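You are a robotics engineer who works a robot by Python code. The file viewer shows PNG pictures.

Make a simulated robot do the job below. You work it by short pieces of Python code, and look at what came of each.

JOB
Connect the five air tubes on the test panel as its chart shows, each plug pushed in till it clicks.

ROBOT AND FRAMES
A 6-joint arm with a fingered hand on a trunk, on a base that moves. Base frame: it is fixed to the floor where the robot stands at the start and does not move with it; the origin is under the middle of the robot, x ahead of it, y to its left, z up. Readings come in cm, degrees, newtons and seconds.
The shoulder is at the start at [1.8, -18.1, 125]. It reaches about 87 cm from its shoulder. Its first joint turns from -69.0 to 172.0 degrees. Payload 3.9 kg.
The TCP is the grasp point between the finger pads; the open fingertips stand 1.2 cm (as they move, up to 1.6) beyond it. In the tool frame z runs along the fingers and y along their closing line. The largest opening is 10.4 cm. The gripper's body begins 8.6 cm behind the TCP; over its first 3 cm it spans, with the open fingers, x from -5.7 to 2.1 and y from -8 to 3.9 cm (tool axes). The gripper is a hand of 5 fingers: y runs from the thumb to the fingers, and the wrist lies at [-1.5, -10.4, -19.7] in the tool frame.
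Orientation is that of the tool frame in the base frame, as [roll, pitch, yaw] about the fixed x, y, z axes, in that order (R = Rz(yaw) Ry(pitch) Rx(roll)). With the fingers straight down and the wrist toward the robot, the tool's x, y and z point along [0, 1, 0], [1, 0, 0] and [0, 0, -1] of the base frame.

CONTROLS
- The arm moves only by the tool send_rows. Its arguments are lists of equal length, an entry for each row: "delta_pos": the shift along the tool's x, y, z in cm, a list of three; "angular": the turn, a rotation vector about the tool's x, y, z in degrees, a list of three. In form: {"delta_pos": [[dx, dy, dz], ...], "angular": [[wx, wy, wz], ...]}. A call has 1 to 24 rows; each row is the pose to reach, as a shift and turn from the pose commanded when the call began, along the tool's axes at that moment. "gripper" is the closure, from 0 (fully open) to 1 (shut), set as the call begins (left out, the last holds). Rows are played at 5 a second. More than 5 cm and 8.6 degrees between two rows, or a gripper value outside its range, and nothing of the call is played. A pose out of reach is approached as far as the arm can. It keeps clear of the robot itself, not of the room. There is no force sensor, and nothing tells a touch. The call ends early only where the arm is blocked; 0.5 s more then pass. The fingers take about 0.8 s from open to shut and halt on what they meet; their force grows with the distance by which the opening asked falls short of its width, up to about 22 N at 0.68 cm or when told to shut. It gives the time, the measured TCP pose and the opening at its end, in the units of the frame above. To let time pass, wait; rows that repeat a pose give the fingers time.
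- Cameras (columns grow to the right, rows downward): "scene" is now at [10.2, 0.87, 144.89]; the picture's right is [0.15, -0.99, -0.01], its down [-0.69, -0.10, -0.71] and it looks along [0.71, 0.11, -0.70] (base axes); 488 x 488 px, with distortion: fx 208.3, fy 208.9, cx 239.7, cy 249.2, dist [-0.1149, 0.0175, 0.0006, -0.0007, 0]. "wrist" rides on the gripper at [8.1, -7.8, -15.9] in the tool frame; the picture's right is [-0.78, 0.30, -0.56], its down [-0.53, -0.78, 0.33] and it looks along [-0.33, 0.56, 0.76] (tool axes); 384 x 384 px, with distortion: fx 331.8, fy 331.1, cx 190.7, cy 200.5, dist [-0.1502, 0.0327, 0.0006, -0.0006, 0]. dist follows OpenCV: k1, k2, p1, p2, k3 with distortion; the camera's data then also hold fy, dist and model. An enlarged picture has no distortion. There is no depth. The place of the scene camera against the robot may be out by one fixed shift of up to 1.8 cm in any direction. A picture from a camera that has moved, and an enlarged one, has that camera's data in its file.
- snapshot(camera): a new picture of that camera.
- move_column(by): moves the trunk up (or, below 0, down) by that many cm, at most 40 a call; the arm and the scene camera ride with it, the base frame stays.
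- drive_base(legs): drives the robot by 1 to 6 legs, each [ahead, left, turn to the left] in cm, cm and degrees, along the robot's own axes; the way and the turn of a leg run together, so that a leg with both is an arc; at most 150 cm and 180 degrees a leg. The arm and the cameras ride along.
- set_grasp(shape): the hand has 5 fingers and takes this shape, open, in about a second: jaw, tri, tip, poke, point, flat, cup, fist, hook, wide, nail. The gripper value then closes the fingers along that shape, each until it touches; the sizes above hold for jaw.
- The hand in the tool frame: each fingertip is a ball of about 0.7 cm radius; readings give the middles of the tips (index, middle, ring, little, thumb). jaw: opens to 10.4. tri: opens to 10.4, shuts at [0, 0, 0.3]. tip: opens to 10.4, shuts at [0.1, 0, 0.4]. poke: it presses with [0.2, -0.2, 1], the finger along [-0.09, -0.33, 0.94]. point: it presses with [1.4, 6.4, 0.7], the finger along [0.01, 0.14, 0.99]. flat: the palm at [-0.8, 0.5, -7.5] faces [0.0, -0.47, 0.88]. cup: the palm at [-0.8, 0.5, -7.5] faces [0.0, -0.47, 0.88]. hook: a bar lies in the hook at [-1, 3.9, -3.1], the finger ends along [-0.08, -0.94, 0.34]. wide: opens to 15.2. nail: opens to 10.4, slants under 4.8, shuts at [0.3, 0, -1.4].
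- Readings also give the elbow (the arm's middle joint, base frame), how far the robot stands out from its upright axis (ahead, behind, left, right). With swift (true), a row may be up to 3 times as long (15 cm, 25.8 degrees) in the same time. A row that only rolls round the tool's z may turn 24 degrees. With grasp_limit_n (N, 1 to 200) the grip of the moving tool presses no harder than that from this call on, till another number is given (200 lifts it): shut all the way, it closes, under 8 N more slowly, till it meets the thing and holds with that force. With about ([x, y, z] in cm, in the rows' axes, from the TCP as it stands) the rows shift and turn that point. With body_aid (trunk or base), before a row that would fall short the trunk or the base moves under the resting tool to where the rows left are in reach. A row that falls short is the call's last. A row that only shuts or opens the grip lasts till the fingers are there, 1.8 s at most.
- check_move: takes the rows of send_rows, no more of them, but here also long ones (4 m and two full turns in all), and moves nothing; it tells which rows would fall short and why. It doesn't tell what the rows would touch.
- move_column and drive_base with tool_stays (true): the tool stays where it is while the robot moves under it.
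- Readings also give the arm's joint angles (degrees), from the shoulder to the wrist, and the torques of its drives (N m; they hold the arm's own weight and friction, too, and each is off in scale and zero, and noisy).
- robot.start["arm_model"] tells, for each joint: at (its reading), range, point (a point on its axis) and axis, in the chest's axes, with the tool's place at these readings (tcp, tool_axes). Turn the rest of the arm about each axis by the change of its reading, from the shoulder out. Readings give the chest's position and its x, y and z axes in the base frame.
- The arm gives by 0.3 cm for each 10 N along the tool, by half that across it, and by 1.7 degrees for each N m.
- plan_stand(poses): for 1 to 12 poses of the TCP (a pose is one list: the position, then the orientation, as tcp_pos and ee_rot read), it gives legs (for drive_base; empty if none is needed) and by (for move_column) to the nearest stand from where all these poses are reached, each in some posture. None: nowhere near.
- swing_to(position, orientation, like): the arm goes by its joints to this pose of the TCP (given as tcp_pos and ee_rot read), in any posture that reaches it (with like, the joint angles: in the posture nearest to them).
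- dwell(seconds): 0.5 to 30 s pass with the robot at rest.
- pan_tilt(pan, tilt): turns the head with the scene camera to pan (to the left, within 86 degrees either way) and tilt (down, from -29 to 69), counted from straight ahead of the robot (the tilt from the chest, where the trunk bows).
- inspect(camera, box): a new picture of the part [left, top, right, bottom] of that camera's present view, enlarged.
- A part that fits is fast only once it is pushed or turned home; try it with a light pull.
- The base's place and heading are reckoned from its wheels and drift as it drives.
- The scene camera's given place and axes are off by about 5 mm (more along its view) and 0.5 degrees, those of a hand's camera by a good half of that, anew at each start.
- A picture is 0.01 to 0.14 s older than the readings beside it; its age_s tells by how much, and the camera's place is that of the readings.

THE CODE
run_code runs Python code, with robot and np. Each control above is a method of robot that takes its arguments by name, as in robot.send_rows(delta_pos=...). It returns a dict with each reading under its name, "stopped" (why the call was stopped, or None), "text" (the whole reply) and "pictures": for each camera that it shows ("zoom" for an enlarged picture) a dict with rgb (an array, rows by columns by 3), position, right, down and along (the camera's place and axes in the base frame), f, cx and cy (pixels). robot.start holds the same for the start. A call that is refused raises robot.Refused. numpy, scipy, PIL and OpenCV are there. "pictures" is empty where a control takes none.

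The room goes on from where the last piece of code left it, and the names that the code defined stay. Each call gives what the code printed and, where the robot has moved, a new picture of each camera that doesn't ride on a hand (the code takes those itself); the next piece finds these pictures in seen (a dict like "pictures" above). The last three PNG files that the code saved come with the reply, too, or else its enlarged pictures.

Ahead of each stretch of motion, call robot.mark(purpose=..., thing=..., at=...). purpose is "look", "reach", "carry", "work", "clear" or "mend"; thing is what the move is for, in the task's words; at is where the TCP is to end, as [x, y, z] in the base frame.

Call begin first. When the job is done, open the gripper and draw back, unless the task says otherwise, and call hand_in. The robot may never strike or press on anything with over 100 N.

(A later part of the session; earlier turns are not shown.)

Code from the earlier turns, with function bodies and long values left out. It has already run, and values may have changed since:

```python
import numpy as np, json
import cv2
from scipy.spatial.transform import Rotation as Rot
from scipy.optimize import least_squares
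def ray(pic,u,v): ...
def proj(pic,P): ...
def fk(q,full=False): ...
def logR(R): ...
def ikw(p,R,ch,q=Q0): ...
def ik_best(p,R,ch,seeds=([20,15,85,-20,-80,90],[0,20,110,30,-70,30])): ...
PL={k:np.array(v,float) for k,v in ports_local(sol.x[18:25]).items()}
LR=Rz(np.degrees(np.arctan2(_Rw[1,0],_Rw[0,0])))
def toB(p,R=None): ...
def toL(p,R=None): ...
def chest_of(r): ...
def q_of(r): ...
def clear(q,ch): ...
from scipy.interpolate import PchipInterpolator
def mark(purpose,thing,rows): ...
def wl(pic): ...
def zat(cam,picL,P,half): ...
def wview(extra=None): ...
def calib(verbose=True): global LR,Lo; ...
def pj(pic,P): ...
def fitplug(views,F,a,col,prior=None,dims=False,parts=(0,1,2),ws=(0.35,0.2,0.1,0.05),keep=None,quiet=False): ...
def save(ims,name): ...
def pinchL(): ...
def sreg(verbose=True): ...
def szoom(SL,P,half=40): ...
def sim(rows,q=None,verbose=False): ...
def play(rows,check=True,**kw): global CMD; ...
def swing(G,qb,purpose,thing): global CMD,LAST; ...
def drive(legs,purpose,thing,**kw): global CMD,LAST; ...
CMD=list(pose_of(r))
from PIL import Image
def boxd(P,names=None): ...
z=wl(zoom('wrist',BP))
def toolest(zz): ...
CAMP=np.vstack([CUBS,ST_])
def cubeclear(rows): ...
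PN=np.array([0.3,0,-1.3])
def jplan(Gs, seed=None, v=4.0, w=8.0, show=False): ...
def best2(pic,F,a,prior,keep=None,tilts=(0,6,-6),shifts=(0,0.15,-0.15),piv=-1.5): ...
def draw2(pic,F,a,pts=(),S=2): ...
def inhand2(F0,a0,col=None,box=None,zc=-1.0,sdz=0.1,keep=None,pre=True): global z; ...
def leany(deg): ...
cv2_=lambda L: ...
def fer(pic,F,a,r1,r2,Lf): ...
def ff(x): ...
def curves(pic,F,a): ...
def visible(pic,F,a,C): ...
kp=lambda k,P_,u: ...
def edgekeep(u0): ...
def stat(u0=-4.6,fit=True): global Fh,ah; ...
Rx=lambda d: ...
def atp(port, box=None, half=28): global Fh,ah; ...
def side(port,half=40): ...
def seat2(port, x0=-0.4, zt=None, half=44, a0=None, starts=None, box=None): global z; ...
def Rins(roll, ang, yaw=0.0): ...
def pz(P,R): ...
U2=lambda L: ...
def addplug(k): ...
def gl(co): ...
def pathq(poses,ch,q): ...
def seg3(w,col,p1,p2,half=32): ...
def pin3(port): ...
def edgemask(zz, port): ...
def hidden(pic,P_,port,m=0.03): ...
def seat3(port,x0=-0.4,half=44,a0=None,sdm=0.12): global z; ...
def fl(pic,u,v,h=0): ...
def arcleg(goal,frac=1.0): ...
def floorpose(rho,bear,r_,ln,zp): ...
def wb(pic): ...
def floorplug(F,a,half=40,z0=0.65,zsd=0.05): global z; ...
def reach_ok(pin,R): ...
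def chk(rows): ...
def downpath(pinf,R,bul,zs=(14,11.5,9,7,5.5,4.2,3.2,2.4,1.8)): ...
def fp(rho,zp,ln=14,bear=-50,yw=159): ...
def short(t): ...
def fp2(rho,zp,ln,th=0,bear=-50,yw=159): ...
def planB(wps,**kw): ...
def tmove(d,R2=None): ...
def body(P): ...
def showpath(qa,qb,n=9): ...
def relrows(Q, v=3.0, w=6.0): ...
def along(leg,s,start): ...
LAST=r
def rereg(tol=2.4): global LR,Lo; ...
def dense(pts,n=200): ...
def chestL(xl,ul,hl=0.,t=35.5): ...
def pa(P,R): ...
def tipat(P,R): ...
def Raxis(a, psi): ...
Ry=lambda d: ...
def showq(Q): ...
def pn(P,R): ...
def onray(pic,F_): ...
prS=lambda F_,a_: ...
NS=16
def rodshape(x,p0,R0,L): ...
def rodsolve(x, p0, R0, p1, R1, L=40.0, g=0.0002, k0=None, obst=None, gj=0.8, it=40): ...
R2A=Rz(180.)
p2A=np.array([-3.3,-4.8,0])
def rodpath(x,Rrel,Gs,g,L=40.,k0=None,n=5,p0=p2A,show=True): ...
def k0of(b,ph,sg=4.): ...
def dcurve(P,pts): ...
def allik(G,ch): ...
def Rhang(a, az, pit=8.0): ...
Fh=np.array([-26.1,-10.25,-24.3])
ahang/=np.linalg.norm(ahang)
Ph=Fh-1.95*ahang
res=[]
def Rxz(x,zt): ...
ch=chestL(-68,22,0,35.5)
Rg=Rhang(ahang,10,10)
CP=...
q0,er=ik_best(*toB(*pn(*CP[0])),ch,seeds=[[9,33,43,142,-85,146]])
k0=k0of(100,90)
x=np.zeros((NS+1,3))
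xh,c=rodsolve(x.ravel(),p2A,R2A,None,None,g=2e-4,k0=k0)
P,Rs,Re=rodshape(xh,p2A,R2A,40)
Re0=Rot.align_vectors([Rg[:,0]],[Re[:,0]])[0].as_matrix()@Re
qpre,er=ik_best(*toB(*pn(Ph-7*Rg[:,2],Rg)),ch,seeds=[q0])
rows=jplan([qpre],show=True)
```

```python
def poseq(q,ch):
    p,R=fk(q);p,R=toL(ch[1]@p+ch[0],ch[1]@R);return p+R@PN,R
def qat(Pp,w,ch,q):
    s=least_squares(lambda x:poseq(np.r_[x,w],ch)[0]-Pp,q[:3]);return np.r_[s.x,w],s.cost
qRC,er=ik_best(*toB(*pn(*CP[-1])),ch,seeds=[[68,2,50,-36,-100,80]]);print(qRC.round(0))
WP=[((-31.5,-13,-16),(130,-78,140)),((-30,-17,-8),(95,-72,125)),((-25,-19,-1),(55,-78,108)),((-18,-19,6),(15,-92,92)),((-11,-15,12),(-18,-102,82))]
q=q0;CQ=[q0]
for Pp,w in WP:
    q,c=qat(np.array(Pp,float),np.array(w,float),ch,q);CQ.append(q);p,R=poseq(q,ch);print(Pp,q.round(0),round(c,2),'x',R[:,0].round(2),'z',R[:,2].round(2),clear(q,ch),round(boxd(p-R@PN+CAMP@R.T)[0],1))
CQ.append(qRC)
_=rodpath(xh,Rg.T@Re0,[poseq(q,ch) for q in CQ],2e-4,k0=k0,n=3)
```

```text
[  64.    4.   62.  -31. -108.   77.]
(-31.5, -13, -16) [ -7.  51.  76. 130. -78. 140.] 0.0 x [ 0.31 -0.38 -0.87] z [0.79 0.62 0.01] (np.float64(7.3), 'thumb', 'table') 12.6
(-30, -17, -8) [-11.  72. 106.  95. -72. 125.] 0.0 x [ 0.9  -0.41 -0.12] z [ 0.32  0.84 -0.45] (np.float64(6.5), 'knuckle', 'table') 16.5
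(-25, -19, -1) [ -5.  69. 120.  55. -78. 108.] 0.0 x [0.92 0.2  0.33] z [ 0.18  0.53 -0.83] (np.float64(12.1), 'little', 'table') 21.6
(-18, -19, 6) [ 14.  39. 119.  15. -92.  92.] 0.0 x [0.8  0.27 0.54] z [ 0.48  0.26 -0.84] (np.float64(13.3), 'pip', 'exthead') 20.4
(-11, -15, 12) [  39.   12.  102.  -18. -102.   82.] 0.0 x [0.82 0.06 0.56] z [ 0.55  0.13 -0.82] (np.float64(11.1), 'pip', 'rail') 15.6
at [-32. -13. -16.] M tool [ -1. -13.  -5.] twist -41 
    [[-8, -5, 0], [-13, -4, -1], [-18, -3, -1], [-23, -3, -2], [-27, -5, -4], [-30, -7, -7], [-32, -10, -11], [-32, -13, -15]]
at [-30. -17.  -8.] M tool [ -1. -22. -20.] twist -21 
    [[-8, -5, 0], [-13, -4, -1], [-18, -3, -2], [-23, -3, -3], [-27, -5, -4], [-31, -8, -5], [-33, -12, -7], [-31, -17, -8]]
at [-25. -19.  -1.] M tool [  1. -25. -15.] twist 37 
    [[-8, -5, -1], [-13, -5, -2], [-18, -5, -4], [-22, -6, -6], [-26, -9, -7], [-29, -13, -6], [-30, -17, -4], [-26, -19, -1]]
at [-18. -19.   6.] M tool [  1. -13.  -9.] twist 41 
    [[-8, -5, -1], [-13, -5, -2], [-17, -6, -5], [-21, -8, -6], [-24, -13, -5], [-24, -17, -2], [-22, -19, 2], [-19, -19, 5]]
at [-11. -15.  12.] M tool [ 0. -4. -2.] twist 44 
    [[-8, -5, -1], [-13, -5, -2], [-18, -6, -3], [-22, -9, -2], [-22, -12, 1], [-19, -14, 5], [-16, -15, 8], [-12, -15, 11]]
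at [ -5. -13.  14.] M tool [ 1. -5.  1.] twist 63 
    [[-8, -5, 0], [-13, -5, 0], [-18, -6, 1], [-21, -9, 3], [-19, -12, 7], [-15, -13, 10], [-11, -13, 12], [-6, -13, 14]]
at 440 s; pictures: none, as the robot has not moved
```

```python
TP=np.array([c[0] for c in CP]);TX=np.array([c[1][:,0] for c in CP]);TX[-2]=[0.96,-0.2,0.2]
tt=np.r_[0,np.cumsum(np.linalg.norm(np.diff(TP,axis=0),axis=1))];ts=np.linspace(0,tt[-1],11);TPs=PchipInterpolator(tt,TP)(ts);TXs=PchipInterpolator(tt,TX)(ts);TXs/=np.linalg.norm(TXs,axis=1)[:,None]
def optpath(q0,q1,TPs,TXs,ch,wx=4.):
    n=len(TPs);Qi=np.linspace(q0,q1,n)
    def f(x):
        Q=np.r_[[q0],x.reshape(-1,6),[q1]];r=[(np.diff(Q,axis=0)/25).ravel(),(np.diff(Q,2,axis=0)/12).ravel()]
        for q,P_,X_ in list(zip(Q,TPs,TXs))[1:-1]:
            p,R=poseq(q,ch);r+=[(p-P_)/1.2,(R[:,0]-X_)*wx,[max(0,abs(q[4])-106)/2,max(0,q[2]-130)/3,max(0,q[1]-70)/5,max(0,abs(q[3])-155)/2,max(0,25-abs(q[4]))/5]]
        return np.concatenate(r)
    s=least_squares(f,Qi[1:-1].ravel(),x_scale=10,max_nfev=60);return np.r_[[q0],s.x.reshape(-1,6),[q1]]
CQ=optpath(q0,qRC,TPs,TXs,ch)
for q,X_ in zip(CQ,TXs):
    p,R=poseq(q,ch);print(p.round(0),q.round(0),'x',R[:,0].round(2),'want',X_.round(1),'z',R[:,2].round(2),clear(q,ch),round(boxd(p-R@PN+CAMP@R.T)[0],1))
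_=rodpath(xh,Rg.T@Re0,[poseq(q,ch) for q in CQ],2e-4,k0=k0,n=2)
```

```text
[-27. -11. -22.] [  6.  33.  43. 146. -82. 146.] x [ 0.06  0.12 -0.99] want [ 0.1  0.1 -1. ] z [0.98 0.16 0.08] (np.float64(6.4), 'little', 'table') 17.8
[-31. -12. -19.] [  3.  44.  63. 125. -90. 162.] x [-0.06 -0.19 -0.98] want [-0.1 -0.3 -1. ] z [ 0.79  0.59 -0.16] (np.float64(6.5), 'thumb', 'table') 12.9
[-32. -14. -14.] [  3.  52.  82. 108. -97. 176.] x [-0.05 -0.55 -0.83] want [-0.1 -0.6 -0.8] z [ 0.55  0.68 -0.48] (np.float64(5.6), 'thumb', 'table') 11.3
[-31. -17. -10.] [   5.   56.   97.   92. -102.  184.] x [ 0.08 -0.82 -0.56] want [-0.  -0.9 -0.5] z [ 0.47  0.53 -0.7 ] (np.float64(7.1), 'thumb', 'table') 14.8
[-29. -19.  -5.] [   8.   57.  107.   78. -105.  184.] x [ 0.26 -0.92 -0.3 ] want [ 0.1 -1.  -0.2] z [ 0.51  0.39 -0.77] (np.float64(10.3), 'pip', 'table') 19.9
[-25. -20.  -2.] [  12.   54.  112.   65. -106.  174.] x [ 0.45 -0.89 -0.07] want [ 0.4 -0.9 -0. ] z [ 0.59  0.35 -0.73] (np.float64(11.0), 'pip', 'table') 18.6
[-21. -20.   2.] [  17.   48.  112.   50. -106.  157.] x [ 0.62 -0.77  0.17] want [ 0.6 -0.8  0.1] z [ 0.64  0.37 -0.67] (np.float64(13.8), 'pip', 'table') 18.7
[-17. -19.   5.] [  23.   39.  111.   32. -106.  136.] x [ 0.72 -0.56  0.4 ] want [ 0.8 -0.6  0.1] z [ 0.66  0.38 -0.65] (np.float64(12.7), 'pip', 'ext') 19.3
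[-13. -17.   9.] [  32.   26.  107.   12. -107.  114.] x [ 0.76 -0.33  0.56] want [ 0.9 -0.4  0.2] z [ 0.65  0.34 -0.68] (np.float64(11.7), 'pip', 'exthead') 16.9
[ -8. -15.  12.] [  46.   13.   92.  -10. -107.   93.] x [ 0.84 -0.16  0.52] want [ 1.  -0.2  0.2] z [ 0.54  0.24 -0.8 ] (np.float64(9.1), 'pip', 'rail') 13.3
[ -5. -13.  14.] [  64.    4.   62.  -31. -108.   77.] x [ 0.98 -0.02  0.21] want [ 1.  -0.   0.2] z [ 0.21  0.09 -0.97] (np.float64(2.8), 'cam', 'panel') 3.5
at [-31. -12. -19.] M tool [-1. -6.  0.] twist -52 
    [[-8, -5, 0], [-13, -4, -1], [-18, -3, -1], [-23, -3, -2], [-26, -6, -5], [-28, -9, -8], [-30, -11, -13], [-31, -12, -17]]
at [-32. -14. -14.] M tool [-2. -6. -4.] twist -57 
    [[-8, -4, 0], [-13, -3, -1], [-18, -2, -1], [-23, -2, -1], [-27, -4, -3], [-29, -8, -6], [-31, -11, -9], [-32, -14, -13]]
at [-31. -17. -10.] M tool [-2. -6. -5.] twist -43 
    [[-8, -4, 0], [-13, -3, -1], [-18, -1, -1], [-23, -1, -1], [-27, -4, -3], [-29, -8, -4], [-30, -12, -7], [-31, -16, -9]]
at [-29. -19.  -5.] M tool [-2. -6. -4.] twist -24 
    [[-8, -4, 0], [-13, -3, -1], [-18, -1, -2], [-23, -1, -2], [-26, -4, -2], [-28, -8, -3], [-29, -13, -4], [-29, -18, -5]]
at [-25. -20.  -2.] M tool [-1. -7. -2.] twist -2 
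    [[-8, -4, 0], [-13, -3, -1], [-18, -1, -2], [-22, -1, -3], [-26, -4, -3], [-27, -9, -2], [-27, -14, -2], [-25, -19, -2]]
at [-21. -20.   2.] M tool [ 0. -6. -0.] twist 18 
    [[-8, -4, 0], [-13, -3, -2], [-17, -1, -3], [-22, -2, -4], [-25, -6, -3], [-25, -10, -1], [-24, -15, 0], [-21, -19, 2]]
at [-17. -19.   5.] M tool [ 1. -5.  0.] twist 31 
    [[-8, -4, -1], [-13, -3, -2], [-18, -2, -3], [-22, -4, -4], [-24, -8, -3], [-23, -12, 0], [-21, -16, 2], [-18, -19, 5]]
at [-13. -17.   9.] M tool [ 1. -3.  1.] twist 41 
    [[-8, -4, -1], [-13, -4, -2], [-18, -4, -4], [-22, -6, -4], [-23, -10, -2], [-21, -13, 2], [-17, -15, 5], [-14, -17, 8]]
at [ -8. -15.  12.] M tool [ 1. -2.  2.] twist 46 
    [[-8, -5, 0], [-13, -5, -1], [-18, -5, -2], [-22, -9, -1], [-21, -12, 2], [-17, -14, 5], [-14, -15, 8], [-10, -15, 11]]
at [ -5. -13.  14.] M tool [ 1. -5.  1.] twist 63 
    [[-8, -5, 0], [-13, -5, 0], [-18, -6, 1], [-21, -9, 3], [-19, -12, 7], [-15, -13, 10], [-11, -13, 12], [-6, -13, 14]]
at 440 s; pictures: none, as the robot has not moved
```

```python
def optpath(q0,q1,TPs,TXs,ch,wx=4.):
    n=len(TPs);Qi=np.linspace(q0,q1,n)
    def f(x):
        Q=np.r_[[q0],x.reshape(-1,6),[q1]];r=[(np.diff(Q,axis=0)/25).ravel(),(np.diff(Q,2,axis=0)/12).ravel()]
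        for q,P_,X_ in list(zip(Q,TPs,TXs))[1:-1]:
            p,R=poseq(q,ch);r+=[(p-P_)/1.2,(R[:,0]-X_)*wx,[max(0,abs(q[4])-105)/2,max(0,q[2]-130)/3,max(0,q[1]-70)/5,max(0,abs(q[3])-155)/2,max(0,25-abs(q[4]))/5,max(0,abs(q[5])-160)/2]]
        return np.concatenate(r)
    s=least_squares(f,Qi[1:-1].ravel(),x_scale=10,max_nfev=60);return np.r_[[q0],s.x.reshape(-1,6),[q1]]
CQ=optpath(q0,qRC,TPs,TXs,ch)
for q,X_ in zip(CQ,TXs):
    p,R=poseq(q,ch);print(p.round(0),q.round(0),'x',R[:,0].round(2),'want',X_.round(1),'z',R[:,2].round(2),clear(q,ch),round(boxd(p-R@PN+CAMP@R.T)[0],1))
Pq=[poseq(q,ch) for q in CQ]
import io,contextlib
b_=io.StringIO()
with contextlib.redirect_stdout(b_): rodpath(xh,Rg.T@Re0,Pq,2e-4,k0=k0,n=2)
print([l for l in b_.getvalue().split('\n') if l.startswith('at')])
```

```text
[-27. -11. -22.] [  6.  33.  43. 146. -82. 146.] x [ 0.06  0.12 -0.99] want [ 0.1  0.1 -1. ] z [0.98 0.16 0.08] (np.float64(6.4), 'little', 'table') 17.8
[-31. -12. -19.] [  1.  44.  62. 130. -88. 155.] x [ 0.03 -0.17 -0.99] want [-0.1 -0.3 -1. ] z [ 0.83  0.55 -0.06] (np.float64(7.0), 'thumb', 'table') 13.9
[-32. -15. -14.] [  1.  53.  78. 115. -92. 160.] x [ 0.14 -0.46 -0.87] want [-0.1 -0.6 -0.8] z [ 0.62  0.73 -0.28] (np.float64(6.1), 'thumb', 'table') 11.8
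[-31. -18. -10.] [  3.  59.  91. 101. -96. 161.] x [ 0.36 -0.67 -0.64] want [-0.  -0.9 -0.5] z [ 0.49  0.73 -0.49] (np.float64(6.6), 'thumb', 'table') 13.7
[-28. -19.  -6.] [   7.   61.  101.   87. -100.  161.] x [ 0.54 -0.75 -0.38] want [ 0.1 -1.  -0.2] z [ 0.44  0.63 -0.63] (np.float64(9.3), 'pip', 'table') 17.2
[-25. -20.  -2.] [  12.   57.  108.   72. -103.  160.] x [ 0.63 -0.77 -0.12] want [ 0.4 -0.9 -0. ] z [ 0.51  0.52 -0.68] (np.float64(10.5), 'pip', 'table') 16.5
[-21. -20.   2.] [  17.   50.  110.   55. -104.  151.] x [ 0.7  -0.7   0.14] want [ 0.6 -0.8  0.1] z [ 0.59  0.46 -0.66] (np.float64(13.7), 'pip', 'table') 17.5
[-17. -19.   5.] [  23.   41.  111.   37. -105.  135.] x [ 0.75 -0.54  0.39] want [ 0.8 -0.6  0.1] z [ 0.63  0.42 -0.65] (np.float64(12.5), 'pip', 'ext') 19.1
[-13. -17.   9.] [  32.   28.  108.   15. -106.  115.] x [ 0.76 -0.32  0.56] want [ 0.9 -0.4  0.2] z [ 0.65  0.36 -0.67] (np.float64(11.7), 'pip', 'exthead') 17.1
[ -8. -15.  12.] [  45.   14.   93.   -9. -106.   94.] x [ 0.83 -0.16  0.54] want [ 1.  -0.2  0.2] z [ 0.56  0.25 -0.79] (np.float64(9.0), 'pip', 'rail') 13.6
[ -5. -13.  14.] [  64.    4.   62.  -31. -108.   77.] x [ 0.98 -0.02  0.21] want [ 1.  -0.   0.2] z [ 0.21  0.09 -0.97] (np.float64(2.8), 'cam', 'panel') 3.5
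['at [-31. -12. -19.] M tool [-0. -8. -0.] twist -47 ', 'at [-32. -15. -14.] M tool [-2. -9. -6.] twist -52 ', 'at [-31. -18. -10.] M tool [ -2. -10.  -9.] twist -40 ', 'at [-28. -19.  -6.] M tool [ -1. -11.  -9.] twist -22 ', 'at [-25. -20.  -2.] M tool [ -0. -10.  -5.] twist 0 ', 'at [-21. -20.   2.] M tool [ 1. -7. -1.] twist 20 ', 'at [-17. -19.   5.] M tool [ 1. -5.  0.] twist 33 ', 'at [-13. -17.   9.] M tool [ 1. -3.  1.] twist 42 ', 'at [ -8. -15.  12.] M tool [ 1. -1.  2.] twist 45 ', 'at [ -5. -13.  14.] M tool [ 1. -5.  1.] twist 63 ']
at 440 s; pictures: none, as the robot has not moved
```

```python
pq,Rq=poseq(qpre,chest_of(LAST));print(pq)
r=swing(pn(pq,Rq),qpre,'mend','blue tube plug (hanging): grip it from the front')
print(q_of(LAST).round(0),LAST['stands out'])
b=toB(np.array([-68,22,-97.3]));goal=[b[0],b[1],np.degrees(logR(LR)[2])];leg=arcleg(goal);print(goal,leg)
```

```text
[-43.713   2.79  -23.167]
t 444.0 pinch [-43.63   2.85 -23.12] err [0.09 0.06 0.05] q [ -6.  36.  52. 153. -82. 143.] None gap 3.17
[ -6.  36.  52. 153. -82. 143.] [35.5, 32.4, 28.8, 55.8]
[np.float64(2.166936433445457), np.float64(36.3873607181857), np.float64(-6.129768984092521)] [10.279126240280126, -14.334094511006587, 0.17023101590747913]
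at 444 s; pictures: scene
```

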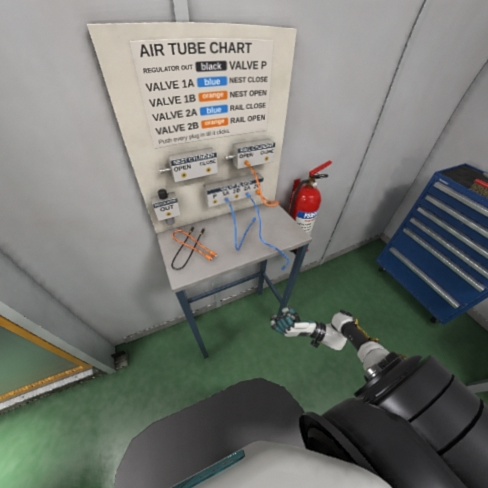

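```python
r=drive([[10.3,-14.3,0]],'reach','blue tube plug (hanging)');rereg();SL=sreg()
pic=robot.snapshot(camera='wrist')['pictures']['wrist'];W_=wl(pic);print(pinchL()[0])
zw=wl(zat('wrist',W_,Fh-ahang,50));zs=szoom(SL,Fh-ahang,20)
F_,a_=fitplug([zw],Fh,ahang,'b',parts=(0,1,2,3));F_,a_,sc,E=best2(zw,F_,a_,lambda F,a:np.r_[(F-Fh)/0.8]);pt,Rt=toolest(zw)
print(F_,a_,sc,'tool',Rt.T@(F_-pt),Rt.T@a_)
save([cv2.resize(pic['rgb'],(640,640)),cv2.resize(draw2(zw,F_,a_),(640,640)),cv2.resize(draw2(zs,F_,a_),(640,640))],'a.png')
```

```text
t 446.2 [2.67, 36.43, -5.9] None gap 3.17
rereg ['1B', 'NC', 'NO', 'P', 'RC', 'REG'] [-0.07 -0.24  0.02 -0.11] sd [0.08 0.12 0.06 0.14] rms 0.22 Lo [67.181  6.783 97.333] [ 0.142 -0.099 -6.242]
scene reg ['1B', 'NC', 'NO', 'P', 'RC', 'REG'] [-0.09  0.1   0.16] [ 0.06 -0.05  0.16] rms 0.54
[-33.12  -11.232 -23.104]
fit F [-25.83 -10.33 -23.85] yaw,pitch [ 14.2 -80.4] [] sd [0.04 0.02 0.03 2.42 1.79] n [52] rms 0.64
[-26.106 -10.473 -24.038] [ 0.243  0.082 -0.967] 104.93260612093843 tool [ 1.767 -0.539  5.821] [ 0.982 -0.076  0.175]
at 446 s; pictures: scene, a.png
```

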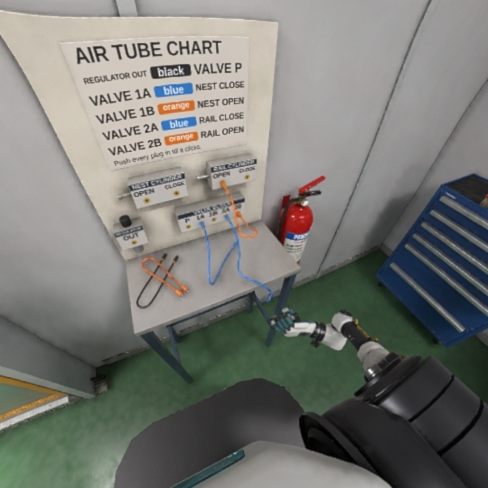

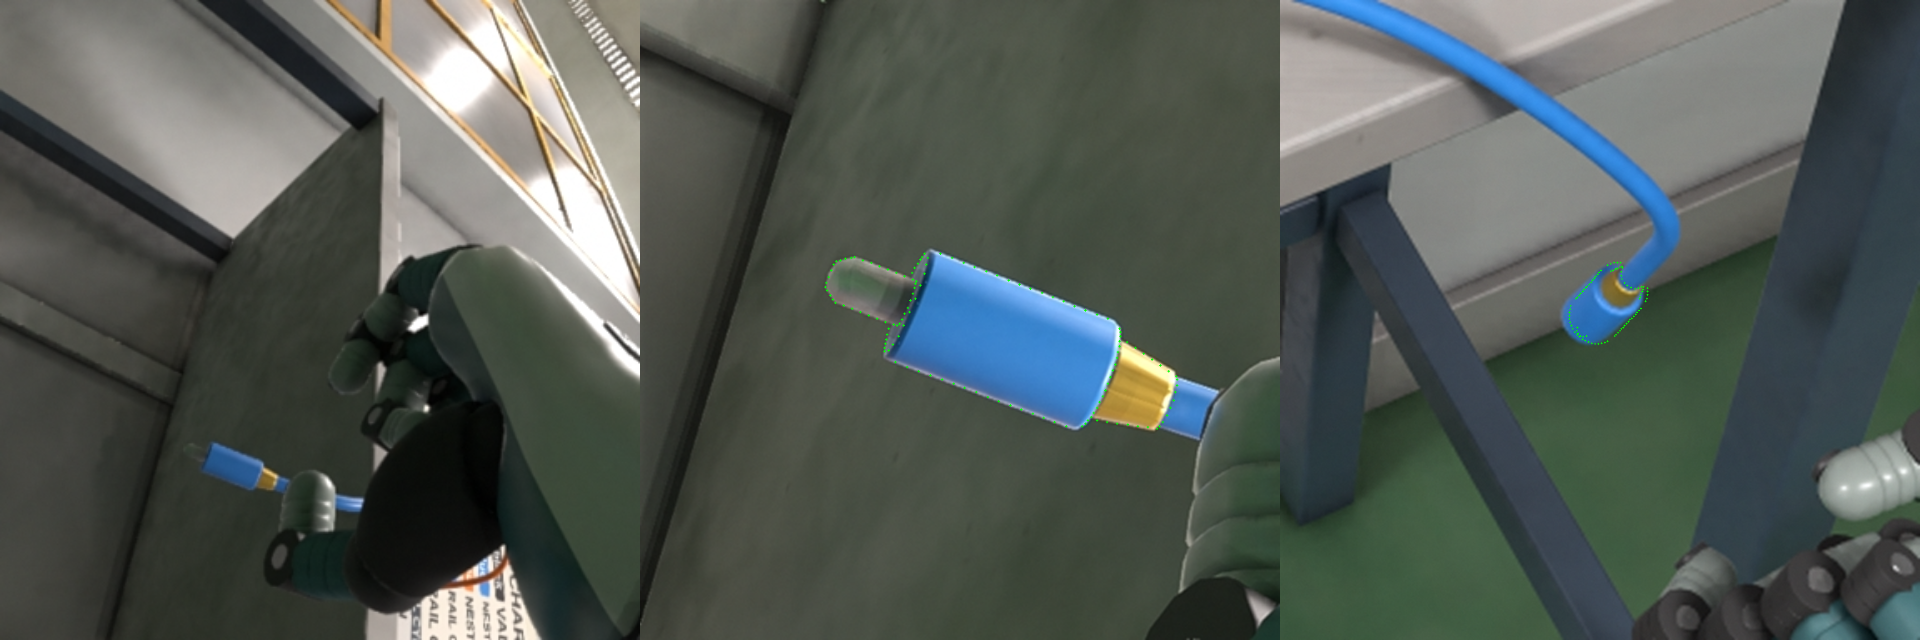

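```python
Fh,ah=F_.copy(),a_.copy();Ft,at=Rt.T@(Fh-pt),Rt.T@ah
p,R=CMD;dR=Rot.from_euler('yz',[2,-4],degrees=True).as_matrix();R2=R@dR
Pg=Ft-1.75*at
G=(p+R@Pg-R2@np.array([0.4,-0.1,-1.4]),R2);Gm=(G[0]-R2@np.array([0,0,3.2]),R2)
rows=planB([Gm,G],v=1.7);print(chk(rows));mark('reach','blue tube plug (hanging)',rows);play(rows,gripper=0.75)
Fi,ai=inhand2(np.array([2.1,-0.1,-1.05]),[1,0,0.2],col='b',zc=-1.4,sdz=0.4)
save([z['im']],'a.png')
```

```text
every row is in reach
rows 6 clear (6.0, 'little', 'table') margin 12 err 0.02 maxdq 3 q2max 36 q [  2.  35.  52. 144. -75. 148.] OK
t 447.7 pinch [-26.43 -10.36 -22.38] err [-0.13  0.02 -0.13] [0.3 0.1 0. ] gap 2.71 q [  1.  35.  54. 145. -74. 148.] stopped None
hand F [ 2.08 -0.27 -0.97] [ 0.977 -0.017  0.212] score 107 zc -1.35 | tip by cam [-25.78 -10.47 -25.04] by tcp [-25.78 -10.4  -25.03] by cmd [-25.64 -10.44 -24.9 ] [ 17.3 -75.1]
at 448 s; pictures: scene, a.png
```

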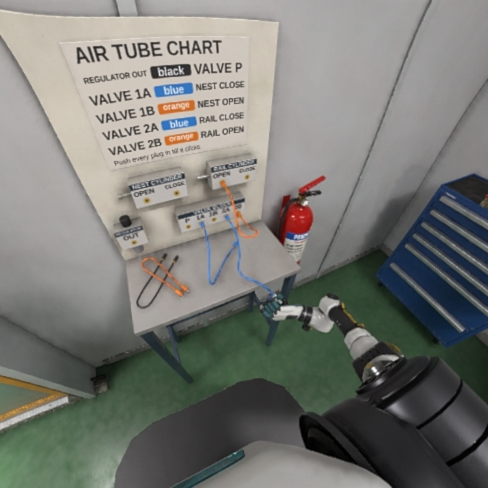

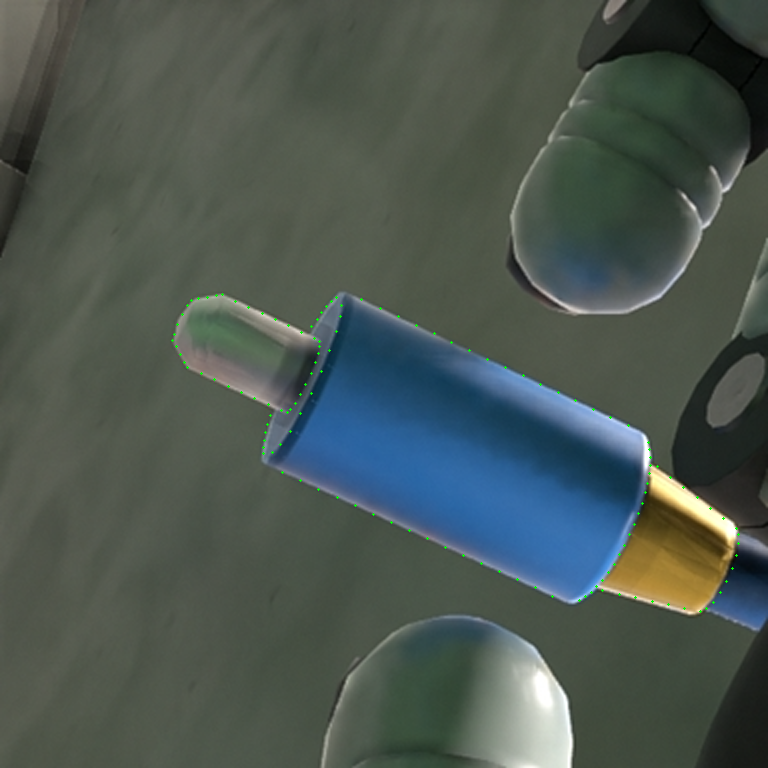

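```python
rows=[tmove([0,-0.1,0.05])]*4
r=play(rows,check=False,gripper=1.0,grasp_limit_n=14);print(r['fingertips'])
Fi,ai=inhand2(np.array([2.1,-0.2,-1.05]),[1,0,0.2],col='b',zc=-1.4,sdz=0.25)
save([z['im']],'a.png')
ch=chest_of(LAST);q0=ikw(*CMD,ch,q_of(LAST))[0];qRC,er=ik_best(*toB(*pn(PL['RC']+[-5,0,0],Rins(5,14))),ch,seeds=[[68,2,50,-36,-100,80]]);print(qRC.round(0),er)
TP=np.array([poseq(q0,ch)[0],(-30,-14,-16),(-28.5,-19,-7),(-19,-20,3),(-10,-15.5,11.5),PL['RC']+[-5,0,0]]);TX=np.array([toL(*CMD)[1][:,0],(0.1,-0.45,-0.85),(0.25,-0.9,-0.3),(0.7,-0.7,0.1),(0.93,-0.2,0.3),Rins(5,14)[:,0]])
tt=np.r_[0,np.cumsum(np.linalg.norm(np.diff(TP,axis=0),axis=1))];ts=np.linspace(0,tt[-1],11);TPs=PchipInterpolator(tt,TP)(ts);TXs=PchipInterpolator(tt,TX)(ts);TXs/=np.linalg.norm(TXs,axis=1)[:,None]
CQ=optpath(q0,qRC,TPs,TXs,ch)
for q,X_ in zip(CQ,TXs):
    p,R=poseq(q,ch);print(p.round(0),q.round(0),'x',R[:,0].round(2),'want',X_.round(1),'z',R[:,2].round(2),clear(q,ch),round(boxd(p-R@PN+CAMP@R.T)[0],1))
```

```text
t 448.9 pinch [-26.33 -10.49 -22.23] err [-0.11 -0.02  0.03] [0.3 0.1 0. ] gap 1.0 q [  1.  35.  54. 145. -74. 148.] stopped None
[[0.3, 0.94, -1.41], [-0.81, -0.33, -4.93], [-2.5, -0.7, -5.66], [-3.63, -0.82, -6.35], [0.27, -1.35, -1.62]]
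hand F [ 2.17 -0.21 -1.28] [ 0.978 -0.052  0.203] score 89 zc -1.64 | tip by cam [-26.08 -10.67 -24.97] by tcp [-26.   -10.55 -24.98] by cmd [-25.88 -10.55 -25.01] [  9.2 -75.7]
[  63.    4.   65.  -31. -108.   78.] 0.010899238742705538
[-26. -10. -22.] [  2.  35.  52. 145. -75. 148.] x [ 0.04  0.05 -1.  ] want [ 0.   0.1 -1. ] z [0.98 0.17 0.04] (np.float64(5.9), 'little', 'table') 16.8
[-29. -13. -18.] [ -0.  46.  66. 128. -83. 154.] x [ 0.08 -0.26 -0.96] want [ 0.1 -0.3 -1. ] z [ 0.84  0.53 -0.08] (np.float64(5.7), 'thumb', 'table') 12.8
[-30. -15. -14.] [  1.  54.  80. 113. -88. 158.] x [ 0.21 -0.53 -0.82] want [ 0.1 -0.6 -0.8] z [ 0.65  0.7  -0.29] (np.float64(4.4), 'thumb', 'table') 11.4
[-29. -18. -10.] [  4.  60.  92.  98. -94. 160.] x [ 0.39 -0.71 -0.59] want [ 0.2 -0.9 -0.5] z [ 0.51  0.7  -0.5 ] (np.float64(6.1), 'thumb', 'table') 14.7
[-28. -19.  -5.] [  7.  61. 101.  85. -99. 160.] x [ 0.55 -0.76 -0.35] want [ 0.3 -0.9 -0.2] z [ 0.46  0.62 -0.64] (np.float64(8.7), 'pip', 'table') 16.6
[-24. -20.  -2.] [  12.   58.  107.   71. -103.  158.] x [ 0.65 -0.76 -0.1 ] want [ 0.5 -0.9 -0.1] z [ 0.51  0.53 -0.68] (np.float64(10.6), 'pip', 'table') 16.1
[-20. -20.   2.] [  18.   51.  110.   55. -104.  149.] x [ 0.72 -0.68  0.15] want [ 0.7 -0.7  0.1] z [ 0.58  0.46 -0.67] (np.float64(13.9), 'pip', 'ext') 17.3
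[-16. -19.   6.] [  24.   42.  110.   37. -105.  134.] x [ 0.76 -0.52  0.39] want [ 0.8 -0.6  0.2] z [ 0.63  0.42 -0.66] (np.float64(12.4), 'pip', 'ext') 18.7
[-13. -17.   9.] [  32.   29.  107.   16. -105.  114.] x [ 0.77 -0.32  0.56] want [ 0.9 -0.4  0.3] z [ 0.64  0.36 -0.67] (np.float64(11.3), 'pip', 'exthead') 16.7
[ -8. -16.  12.] [  45.   15.   93.   -8. -106.   94.] x [ 0.83 -0.16  0.54] want [ 0.9 -0.2  0.3] z [ 0.56  0.25 -0.79] (np.float64(8.9), 'pip', 'rail') 13.4
[ -5. -13.  14.] [  63.    4.   65.  -31. -108.   78.] x [ 0.97 -0.02  0.24] want [ 1.  -0.   0.2] z [ 0.24  0.08 -0.97] (np.float64(3.4), 'cam', 'panel') 4.1
at 449 s; pictures: scene, a.png
```

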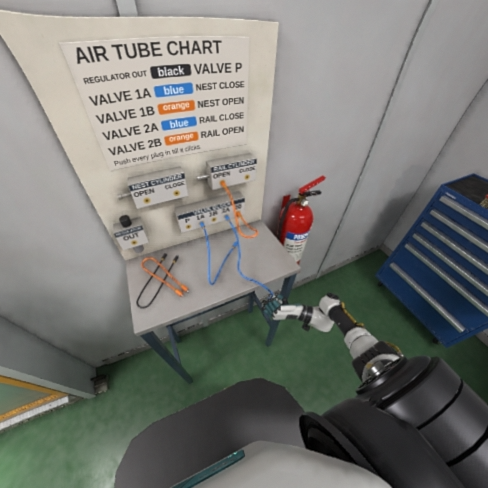

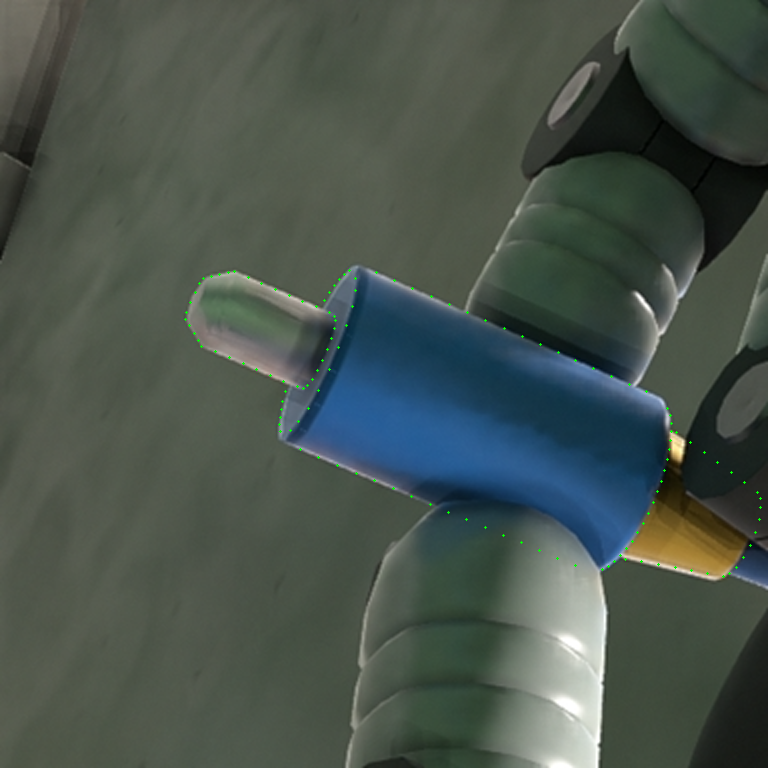

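```python
tq=np.arange(len(CQ));Qd=PchipInterpolator(tq,CQ)(np.linspace(0,10,601))
rows,Qs=relrows(Qd[:361],v=2.6,w=7);print(len(rows),chk(rows));mark('carry','blue tube plug to RAIL CLOSE',rows);play(rows)
Fi,ai=inhand2(Fi,ai,col='b',zc=-1.6,sdz=0.2);im1=z['im']
pic=robot.snapshot(camera='wrist')['pictures']['wrist']
zz=szoom(SL,[-16,-12,0],56);save([cv2.resize(im1,(640,640)),cv2.resize(pic['rgb'],(640,640)),cv2.resize(zz['rgb'],(640,640))],'a.png')
```

```text
20 every row is in reach
rows 20 clear (4.3, 'thumb', 'table') margin 11 err 0.00 maxdq 7 q2max 61 q [  18.   51.  110.   55. -104.  149.] OK
t 453.7 pinch [-19.86 -20.08   1.91] err [ 0.19 -0.1  -0.14] [-0.1  0.1 -0.5] gap 0.66 q [  18.   50.  110.   54. -105.  150.] stopped None
hand F [ 2.27 -0.13 -1.39] [ 0.995 -0.039  0.096] score 106 zc -1.55 | tip by cam [-17.97 -22.01   2.52] by tcp [-17.75 -21.95   2.47] by cmd [-17.92 -21.84   2.61] [-38.1   6.6]
at 454 s; pictures: scene, a.png
```

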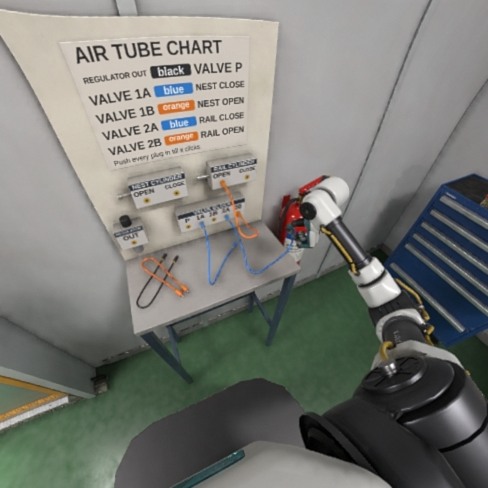

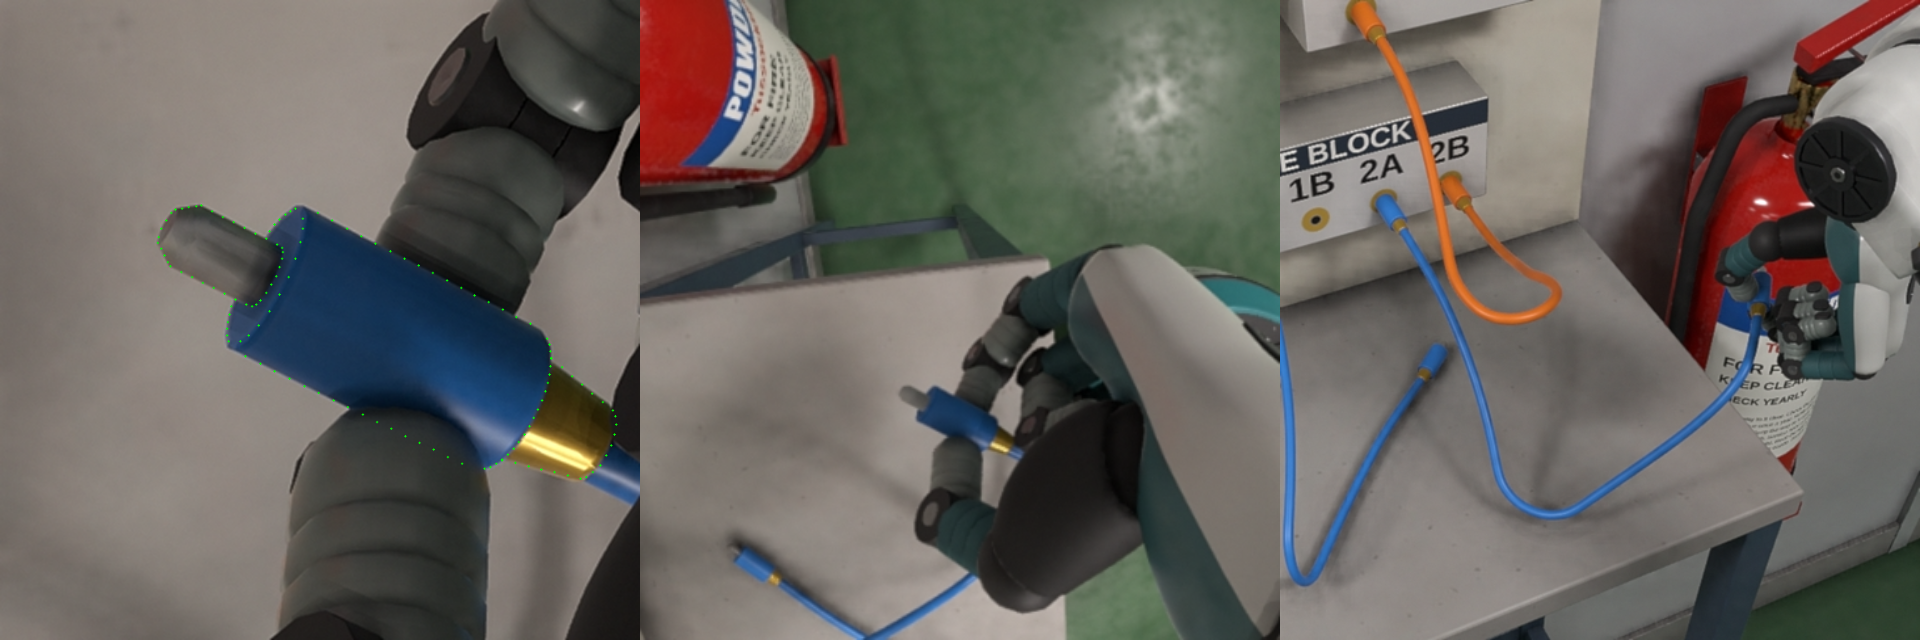

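```python
rows,Qs=relrows(Qd[360:],v=2.6,w=7);print(len(rows),chk(rows),cubeclear(rows));mark('carry','blue tube plug to RAIL CLOSE',rows);play(rows)
pic=wview();calib()
Fi,ai=inhand2(Fi,ai,col='b',zc=-1.55,sdz=0.2);im1=z['im']
SL=sreg();zz=szoom(SL,[-10,-10,8],50);save([cv2.resize(im1,(640,640)),cv2.resize(pic['rgb'],(640,640)),cv2.resize(zz['rgb'],(640,640))],'a.png')
```

```text
12 every row is in reach (4.122379966212603, 'panel')
rows 12 clear (3.5, 'cam', 'panel') margin 7 err 0.01 maxdq 11 q2max 50 q [  62.    4.   65.  -31. -108.   78.] OK
t 457.8 pinch [ -5.05 -13.31  13.91] err [-0.   -0.25 -0.02] [ 0.3 -0.  -0.1] gap 0.68 q [  62.    4.   66.  -31. -109.   78.] stopped None
ports seen []
views 19 rms 0.41 dt [-0.091 -0.374 -0.241] [0.041 0.03  0.038] dr [-0.433 -0.071 -0.056] s 0.0019 
 Lo [67.181  6.783 97.333] [3. 3. 3.] [ 0.202 -0.095 -6.242] last e [ 0.007  0.039 -0.029] [0.097 0.014 0.041]
hand F [ 2.24 -0.04 -1.42] [0.994 0.018 0.107] score 100 zc -1.60 | tip by cam [ -2.34 -13.45  14.75] by tcp [ -2.3  -13.34  14.63] by cmd [ -2.29 -13.07  14.65] [-2.   7.6]
scene reg ['1B', 'NC', 'NO', 'P', 'REG'] [-0.09  0.07  0.19] [ 0.02 -0.08  0.16] rms 0.63
at 458 s; pictures: scene, a.png
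```

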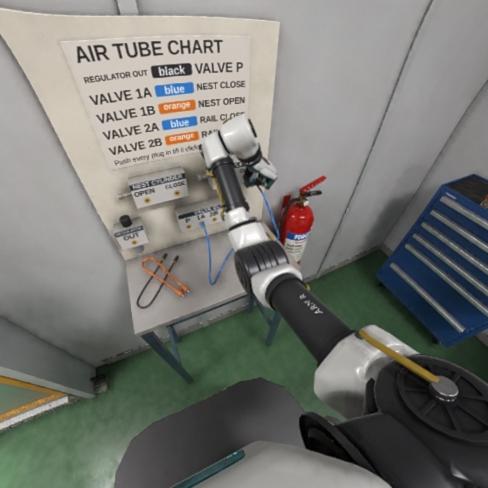

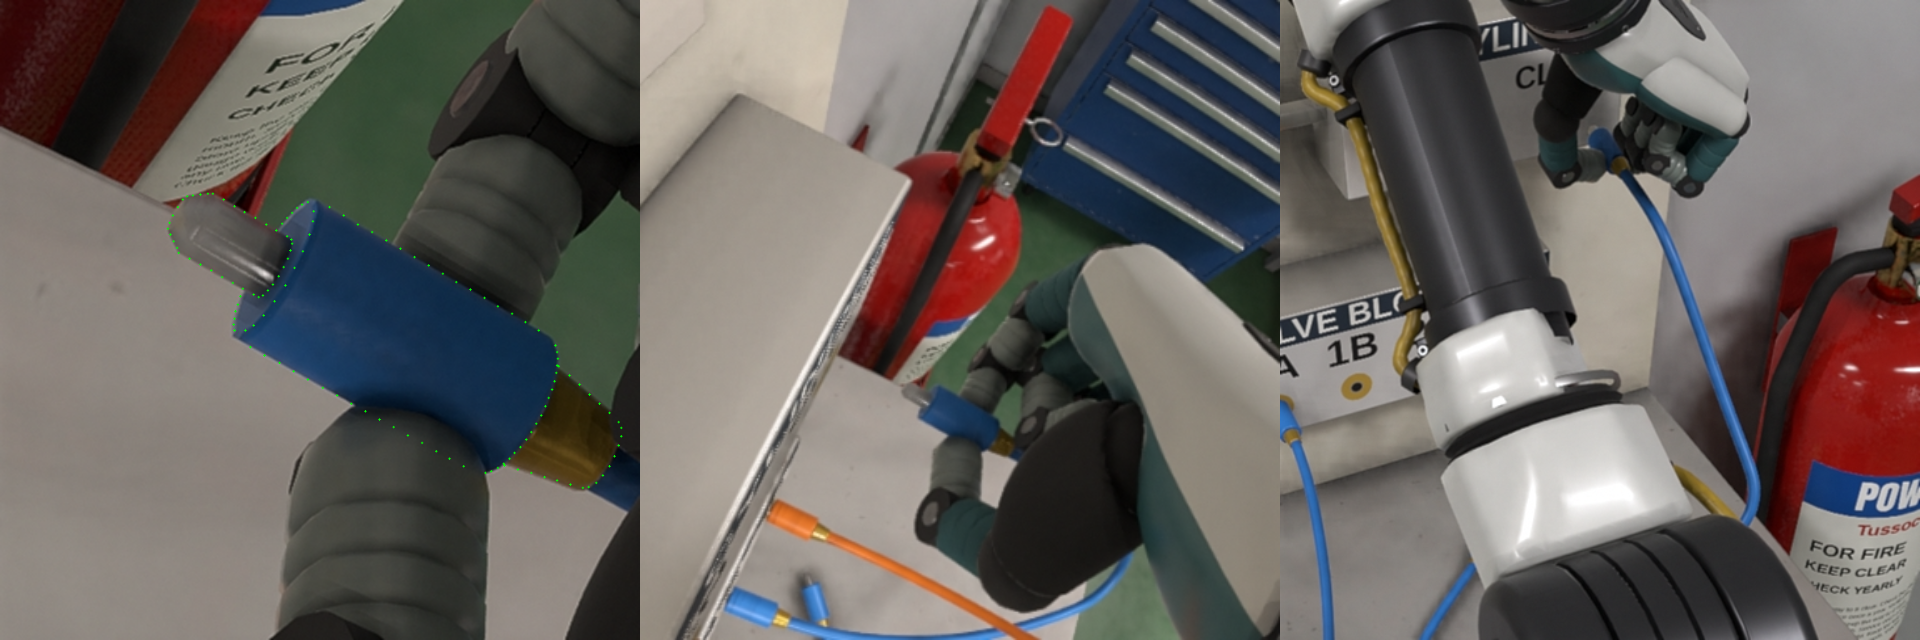

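```python
W_=wl(pic);print('cam',W_['position'])
def ring(P,r,n=40): t=np.linspace(0,2*np.pi,n,endpoint=False);return P+r*np.c_[0*t,np.cos(t),np.sin(t)]
def dots(pic,Ps,S=2,col=(0,255,0),im=None):
    im=cv2.resize(pic['rgb'],None,fx=S,fy=S,interpolation=cv2.INTER_CUBIC).copy() if im is None else im
    for u in pj(pic,np.array(Ps)): cv2.circle(im,tuple(int(round(x)) for x in (u+.5)*S-.5),1,col,-1)
    return im
z1=wl(zat('wrist',W_,PL['RC'],32));z2=szoom(SL,PL['RC']+[-1,0,0],12);z3=wl(zat('wrist',W_,PL['RO']+[-1.5,0,0],32))
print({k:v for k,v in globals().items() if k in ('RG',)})
F3,a3,sc,E=best2(z3,PL['RO']+[-0.05,0,0],np.array([1,0,0.05]),lambda F,a:np.r_[(F-PL['RO'])/0.3]);print('RO plug',F3-PL['RO'],a3,sc)
save([dots(z1,np.r_[ring(PL['RC'],0.86)]),cv2.resize(dots(z2,np.r_[ring(PL['RC'],0.86),ring(PL['RC'],0.3)]),(768,768)),draw2(z3,F3,a3)],'a.png')
```

```text
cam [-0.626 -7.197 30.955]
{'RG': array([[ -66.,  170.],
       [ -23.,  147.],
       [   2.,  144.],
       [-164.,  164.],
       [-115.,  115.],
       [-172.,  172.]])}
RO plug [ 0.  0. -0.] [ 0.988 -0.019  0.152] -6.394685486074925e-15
at 458 s; pictures: none, as the robot has not moved
```

```python
import os
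print(os.path.getmtime('a.png'), Image.open('a.png').size, proj(W_,PL['RC']), proj(W_,PL['RO']))
save([dots(z1,np.r_[ring(PL['RC'],0.86)]),cv2.resize(dots(z2,np.r_[ring(PL['RC'],0.86),ring(PL['RC'],0.3)]),(768,768))],'b.png')
save([draw2(z3,F3,a3)],'c.png')
```

```text
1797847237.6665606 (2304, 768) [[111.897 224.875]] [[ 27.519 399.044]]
at 458 s; pictures: b.png, c.png
```

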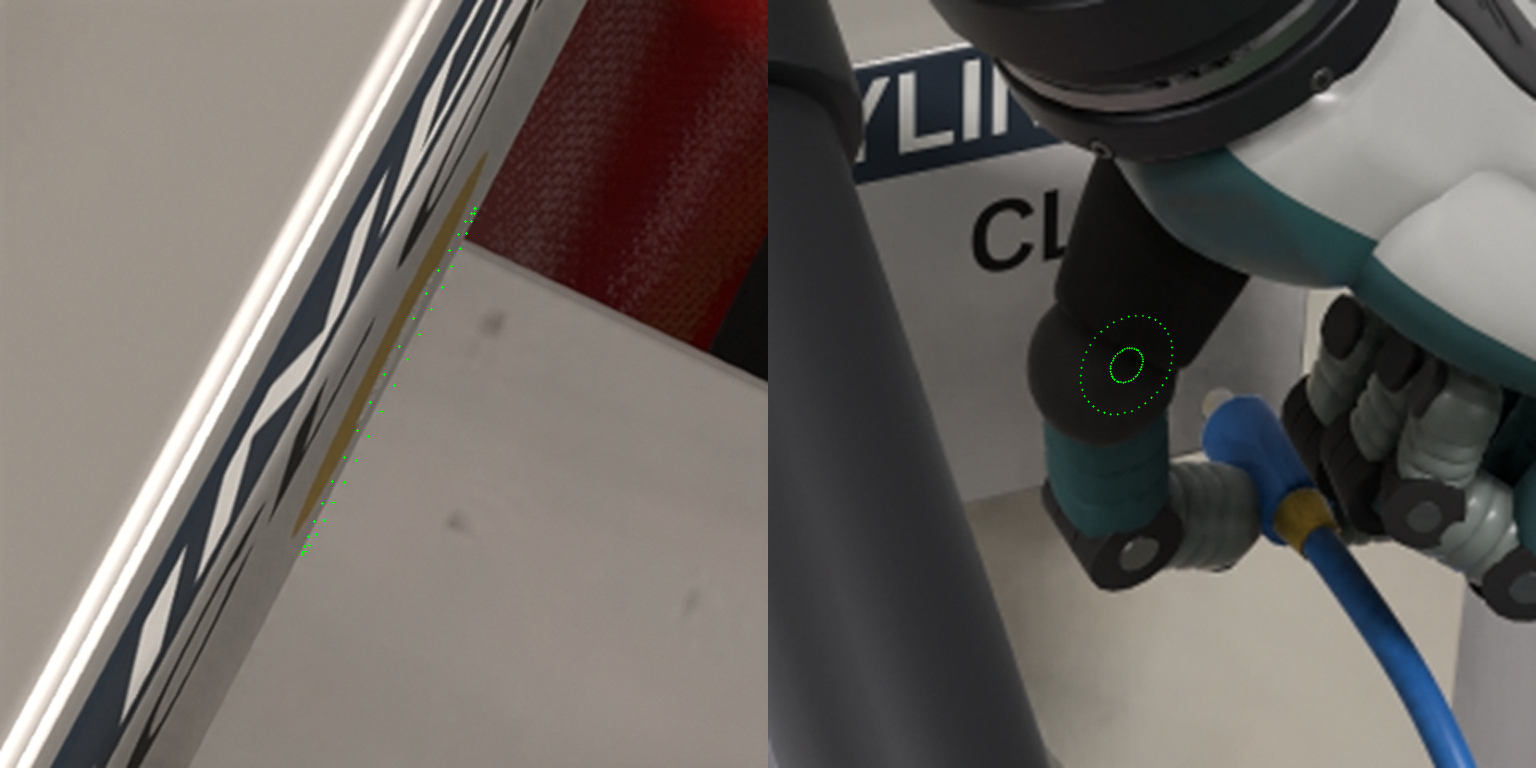

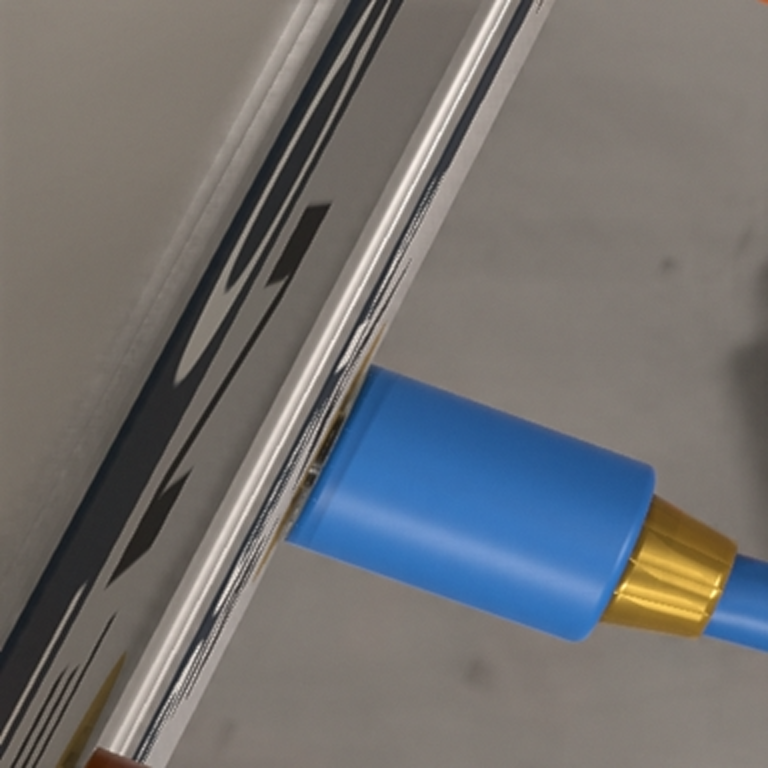

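```python
def ringedge(zz,port,r=0.96):
    # brass ring seen nearly edge-on: its two ends give the middle and the distance
    im=zz['rgb'].astype(float);y=(im[...,0]+im[...,1])/2-im[...,2]*1.0;ok=(y>28)&(im[...,1]>0.62*im[...,0])&(im[...,1]<0.92*im[...,0])
    c0=pj(zz,PL[port])[0];e=pj(zz,PL[port]+[0,-1,0])[0]-c0;L_=np.linalg.norm(e);e/=L_;n=np.array([-e[1],e[0]])
    v,u=np.nonzero(ok);U=np.c_[u,v]-c0;m=(np.abs(U@e)<1.5*L_)&(np.abs(U@n)<0.35*L_);U=U[m]
    s=U@e;lo,hi=np.percentile(s,[0.15,99.85]);w=np.median(U@n);A_,B_=c0+e*lo+n*w,c0+e*hi+n*w
    o,d1=ray(zz,*A_);_,d2=ray(zz,*B_);d=(d1+d2)/np.linalg.norm(d1+d2);half=np.arccos(d1@d2)/2;D0=np.linalg.norm(PL[port]-o)
    print(port,'n',m.sum(),'offset at model distance',(o+d*D0-PL[port]).round(3),'radius at that distance %.3f'%(D0*np.sin(half)),'view',d.round(2));return o+d*D0-PL[port]
ringedge(z1,'RC')
for k in ('2B','2A'):
    z3=wl(zat('wrist',W_,PL[k]+[-1.5,0,0],32));F3,a3,sc,E=best2(z3,PL[k]+[-0.05,0,0],np.array([1,0,0.03]),lambda F,a:np.r_[(F-PL[k])/[0.3,0.3,0.05]]);print(k,F3-PL[k],a3,sc)
```

```text
RC n 1190 offset at model distance [ 0.075 -0.137  0.05 ] radius at that distance 0.919 view [ 0.04 -0.33 -0.94]
2B [-0.035 -0.13   0.014] [ 0.999 -0.032  0.034] 71.06351195876289
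2A [0.095 0.047 0.063] [ 0.999 -0.004  0.039] 49.969155883963325
at 458 s; pictures: 1548_zoom.png, 1549_zoom.png
```

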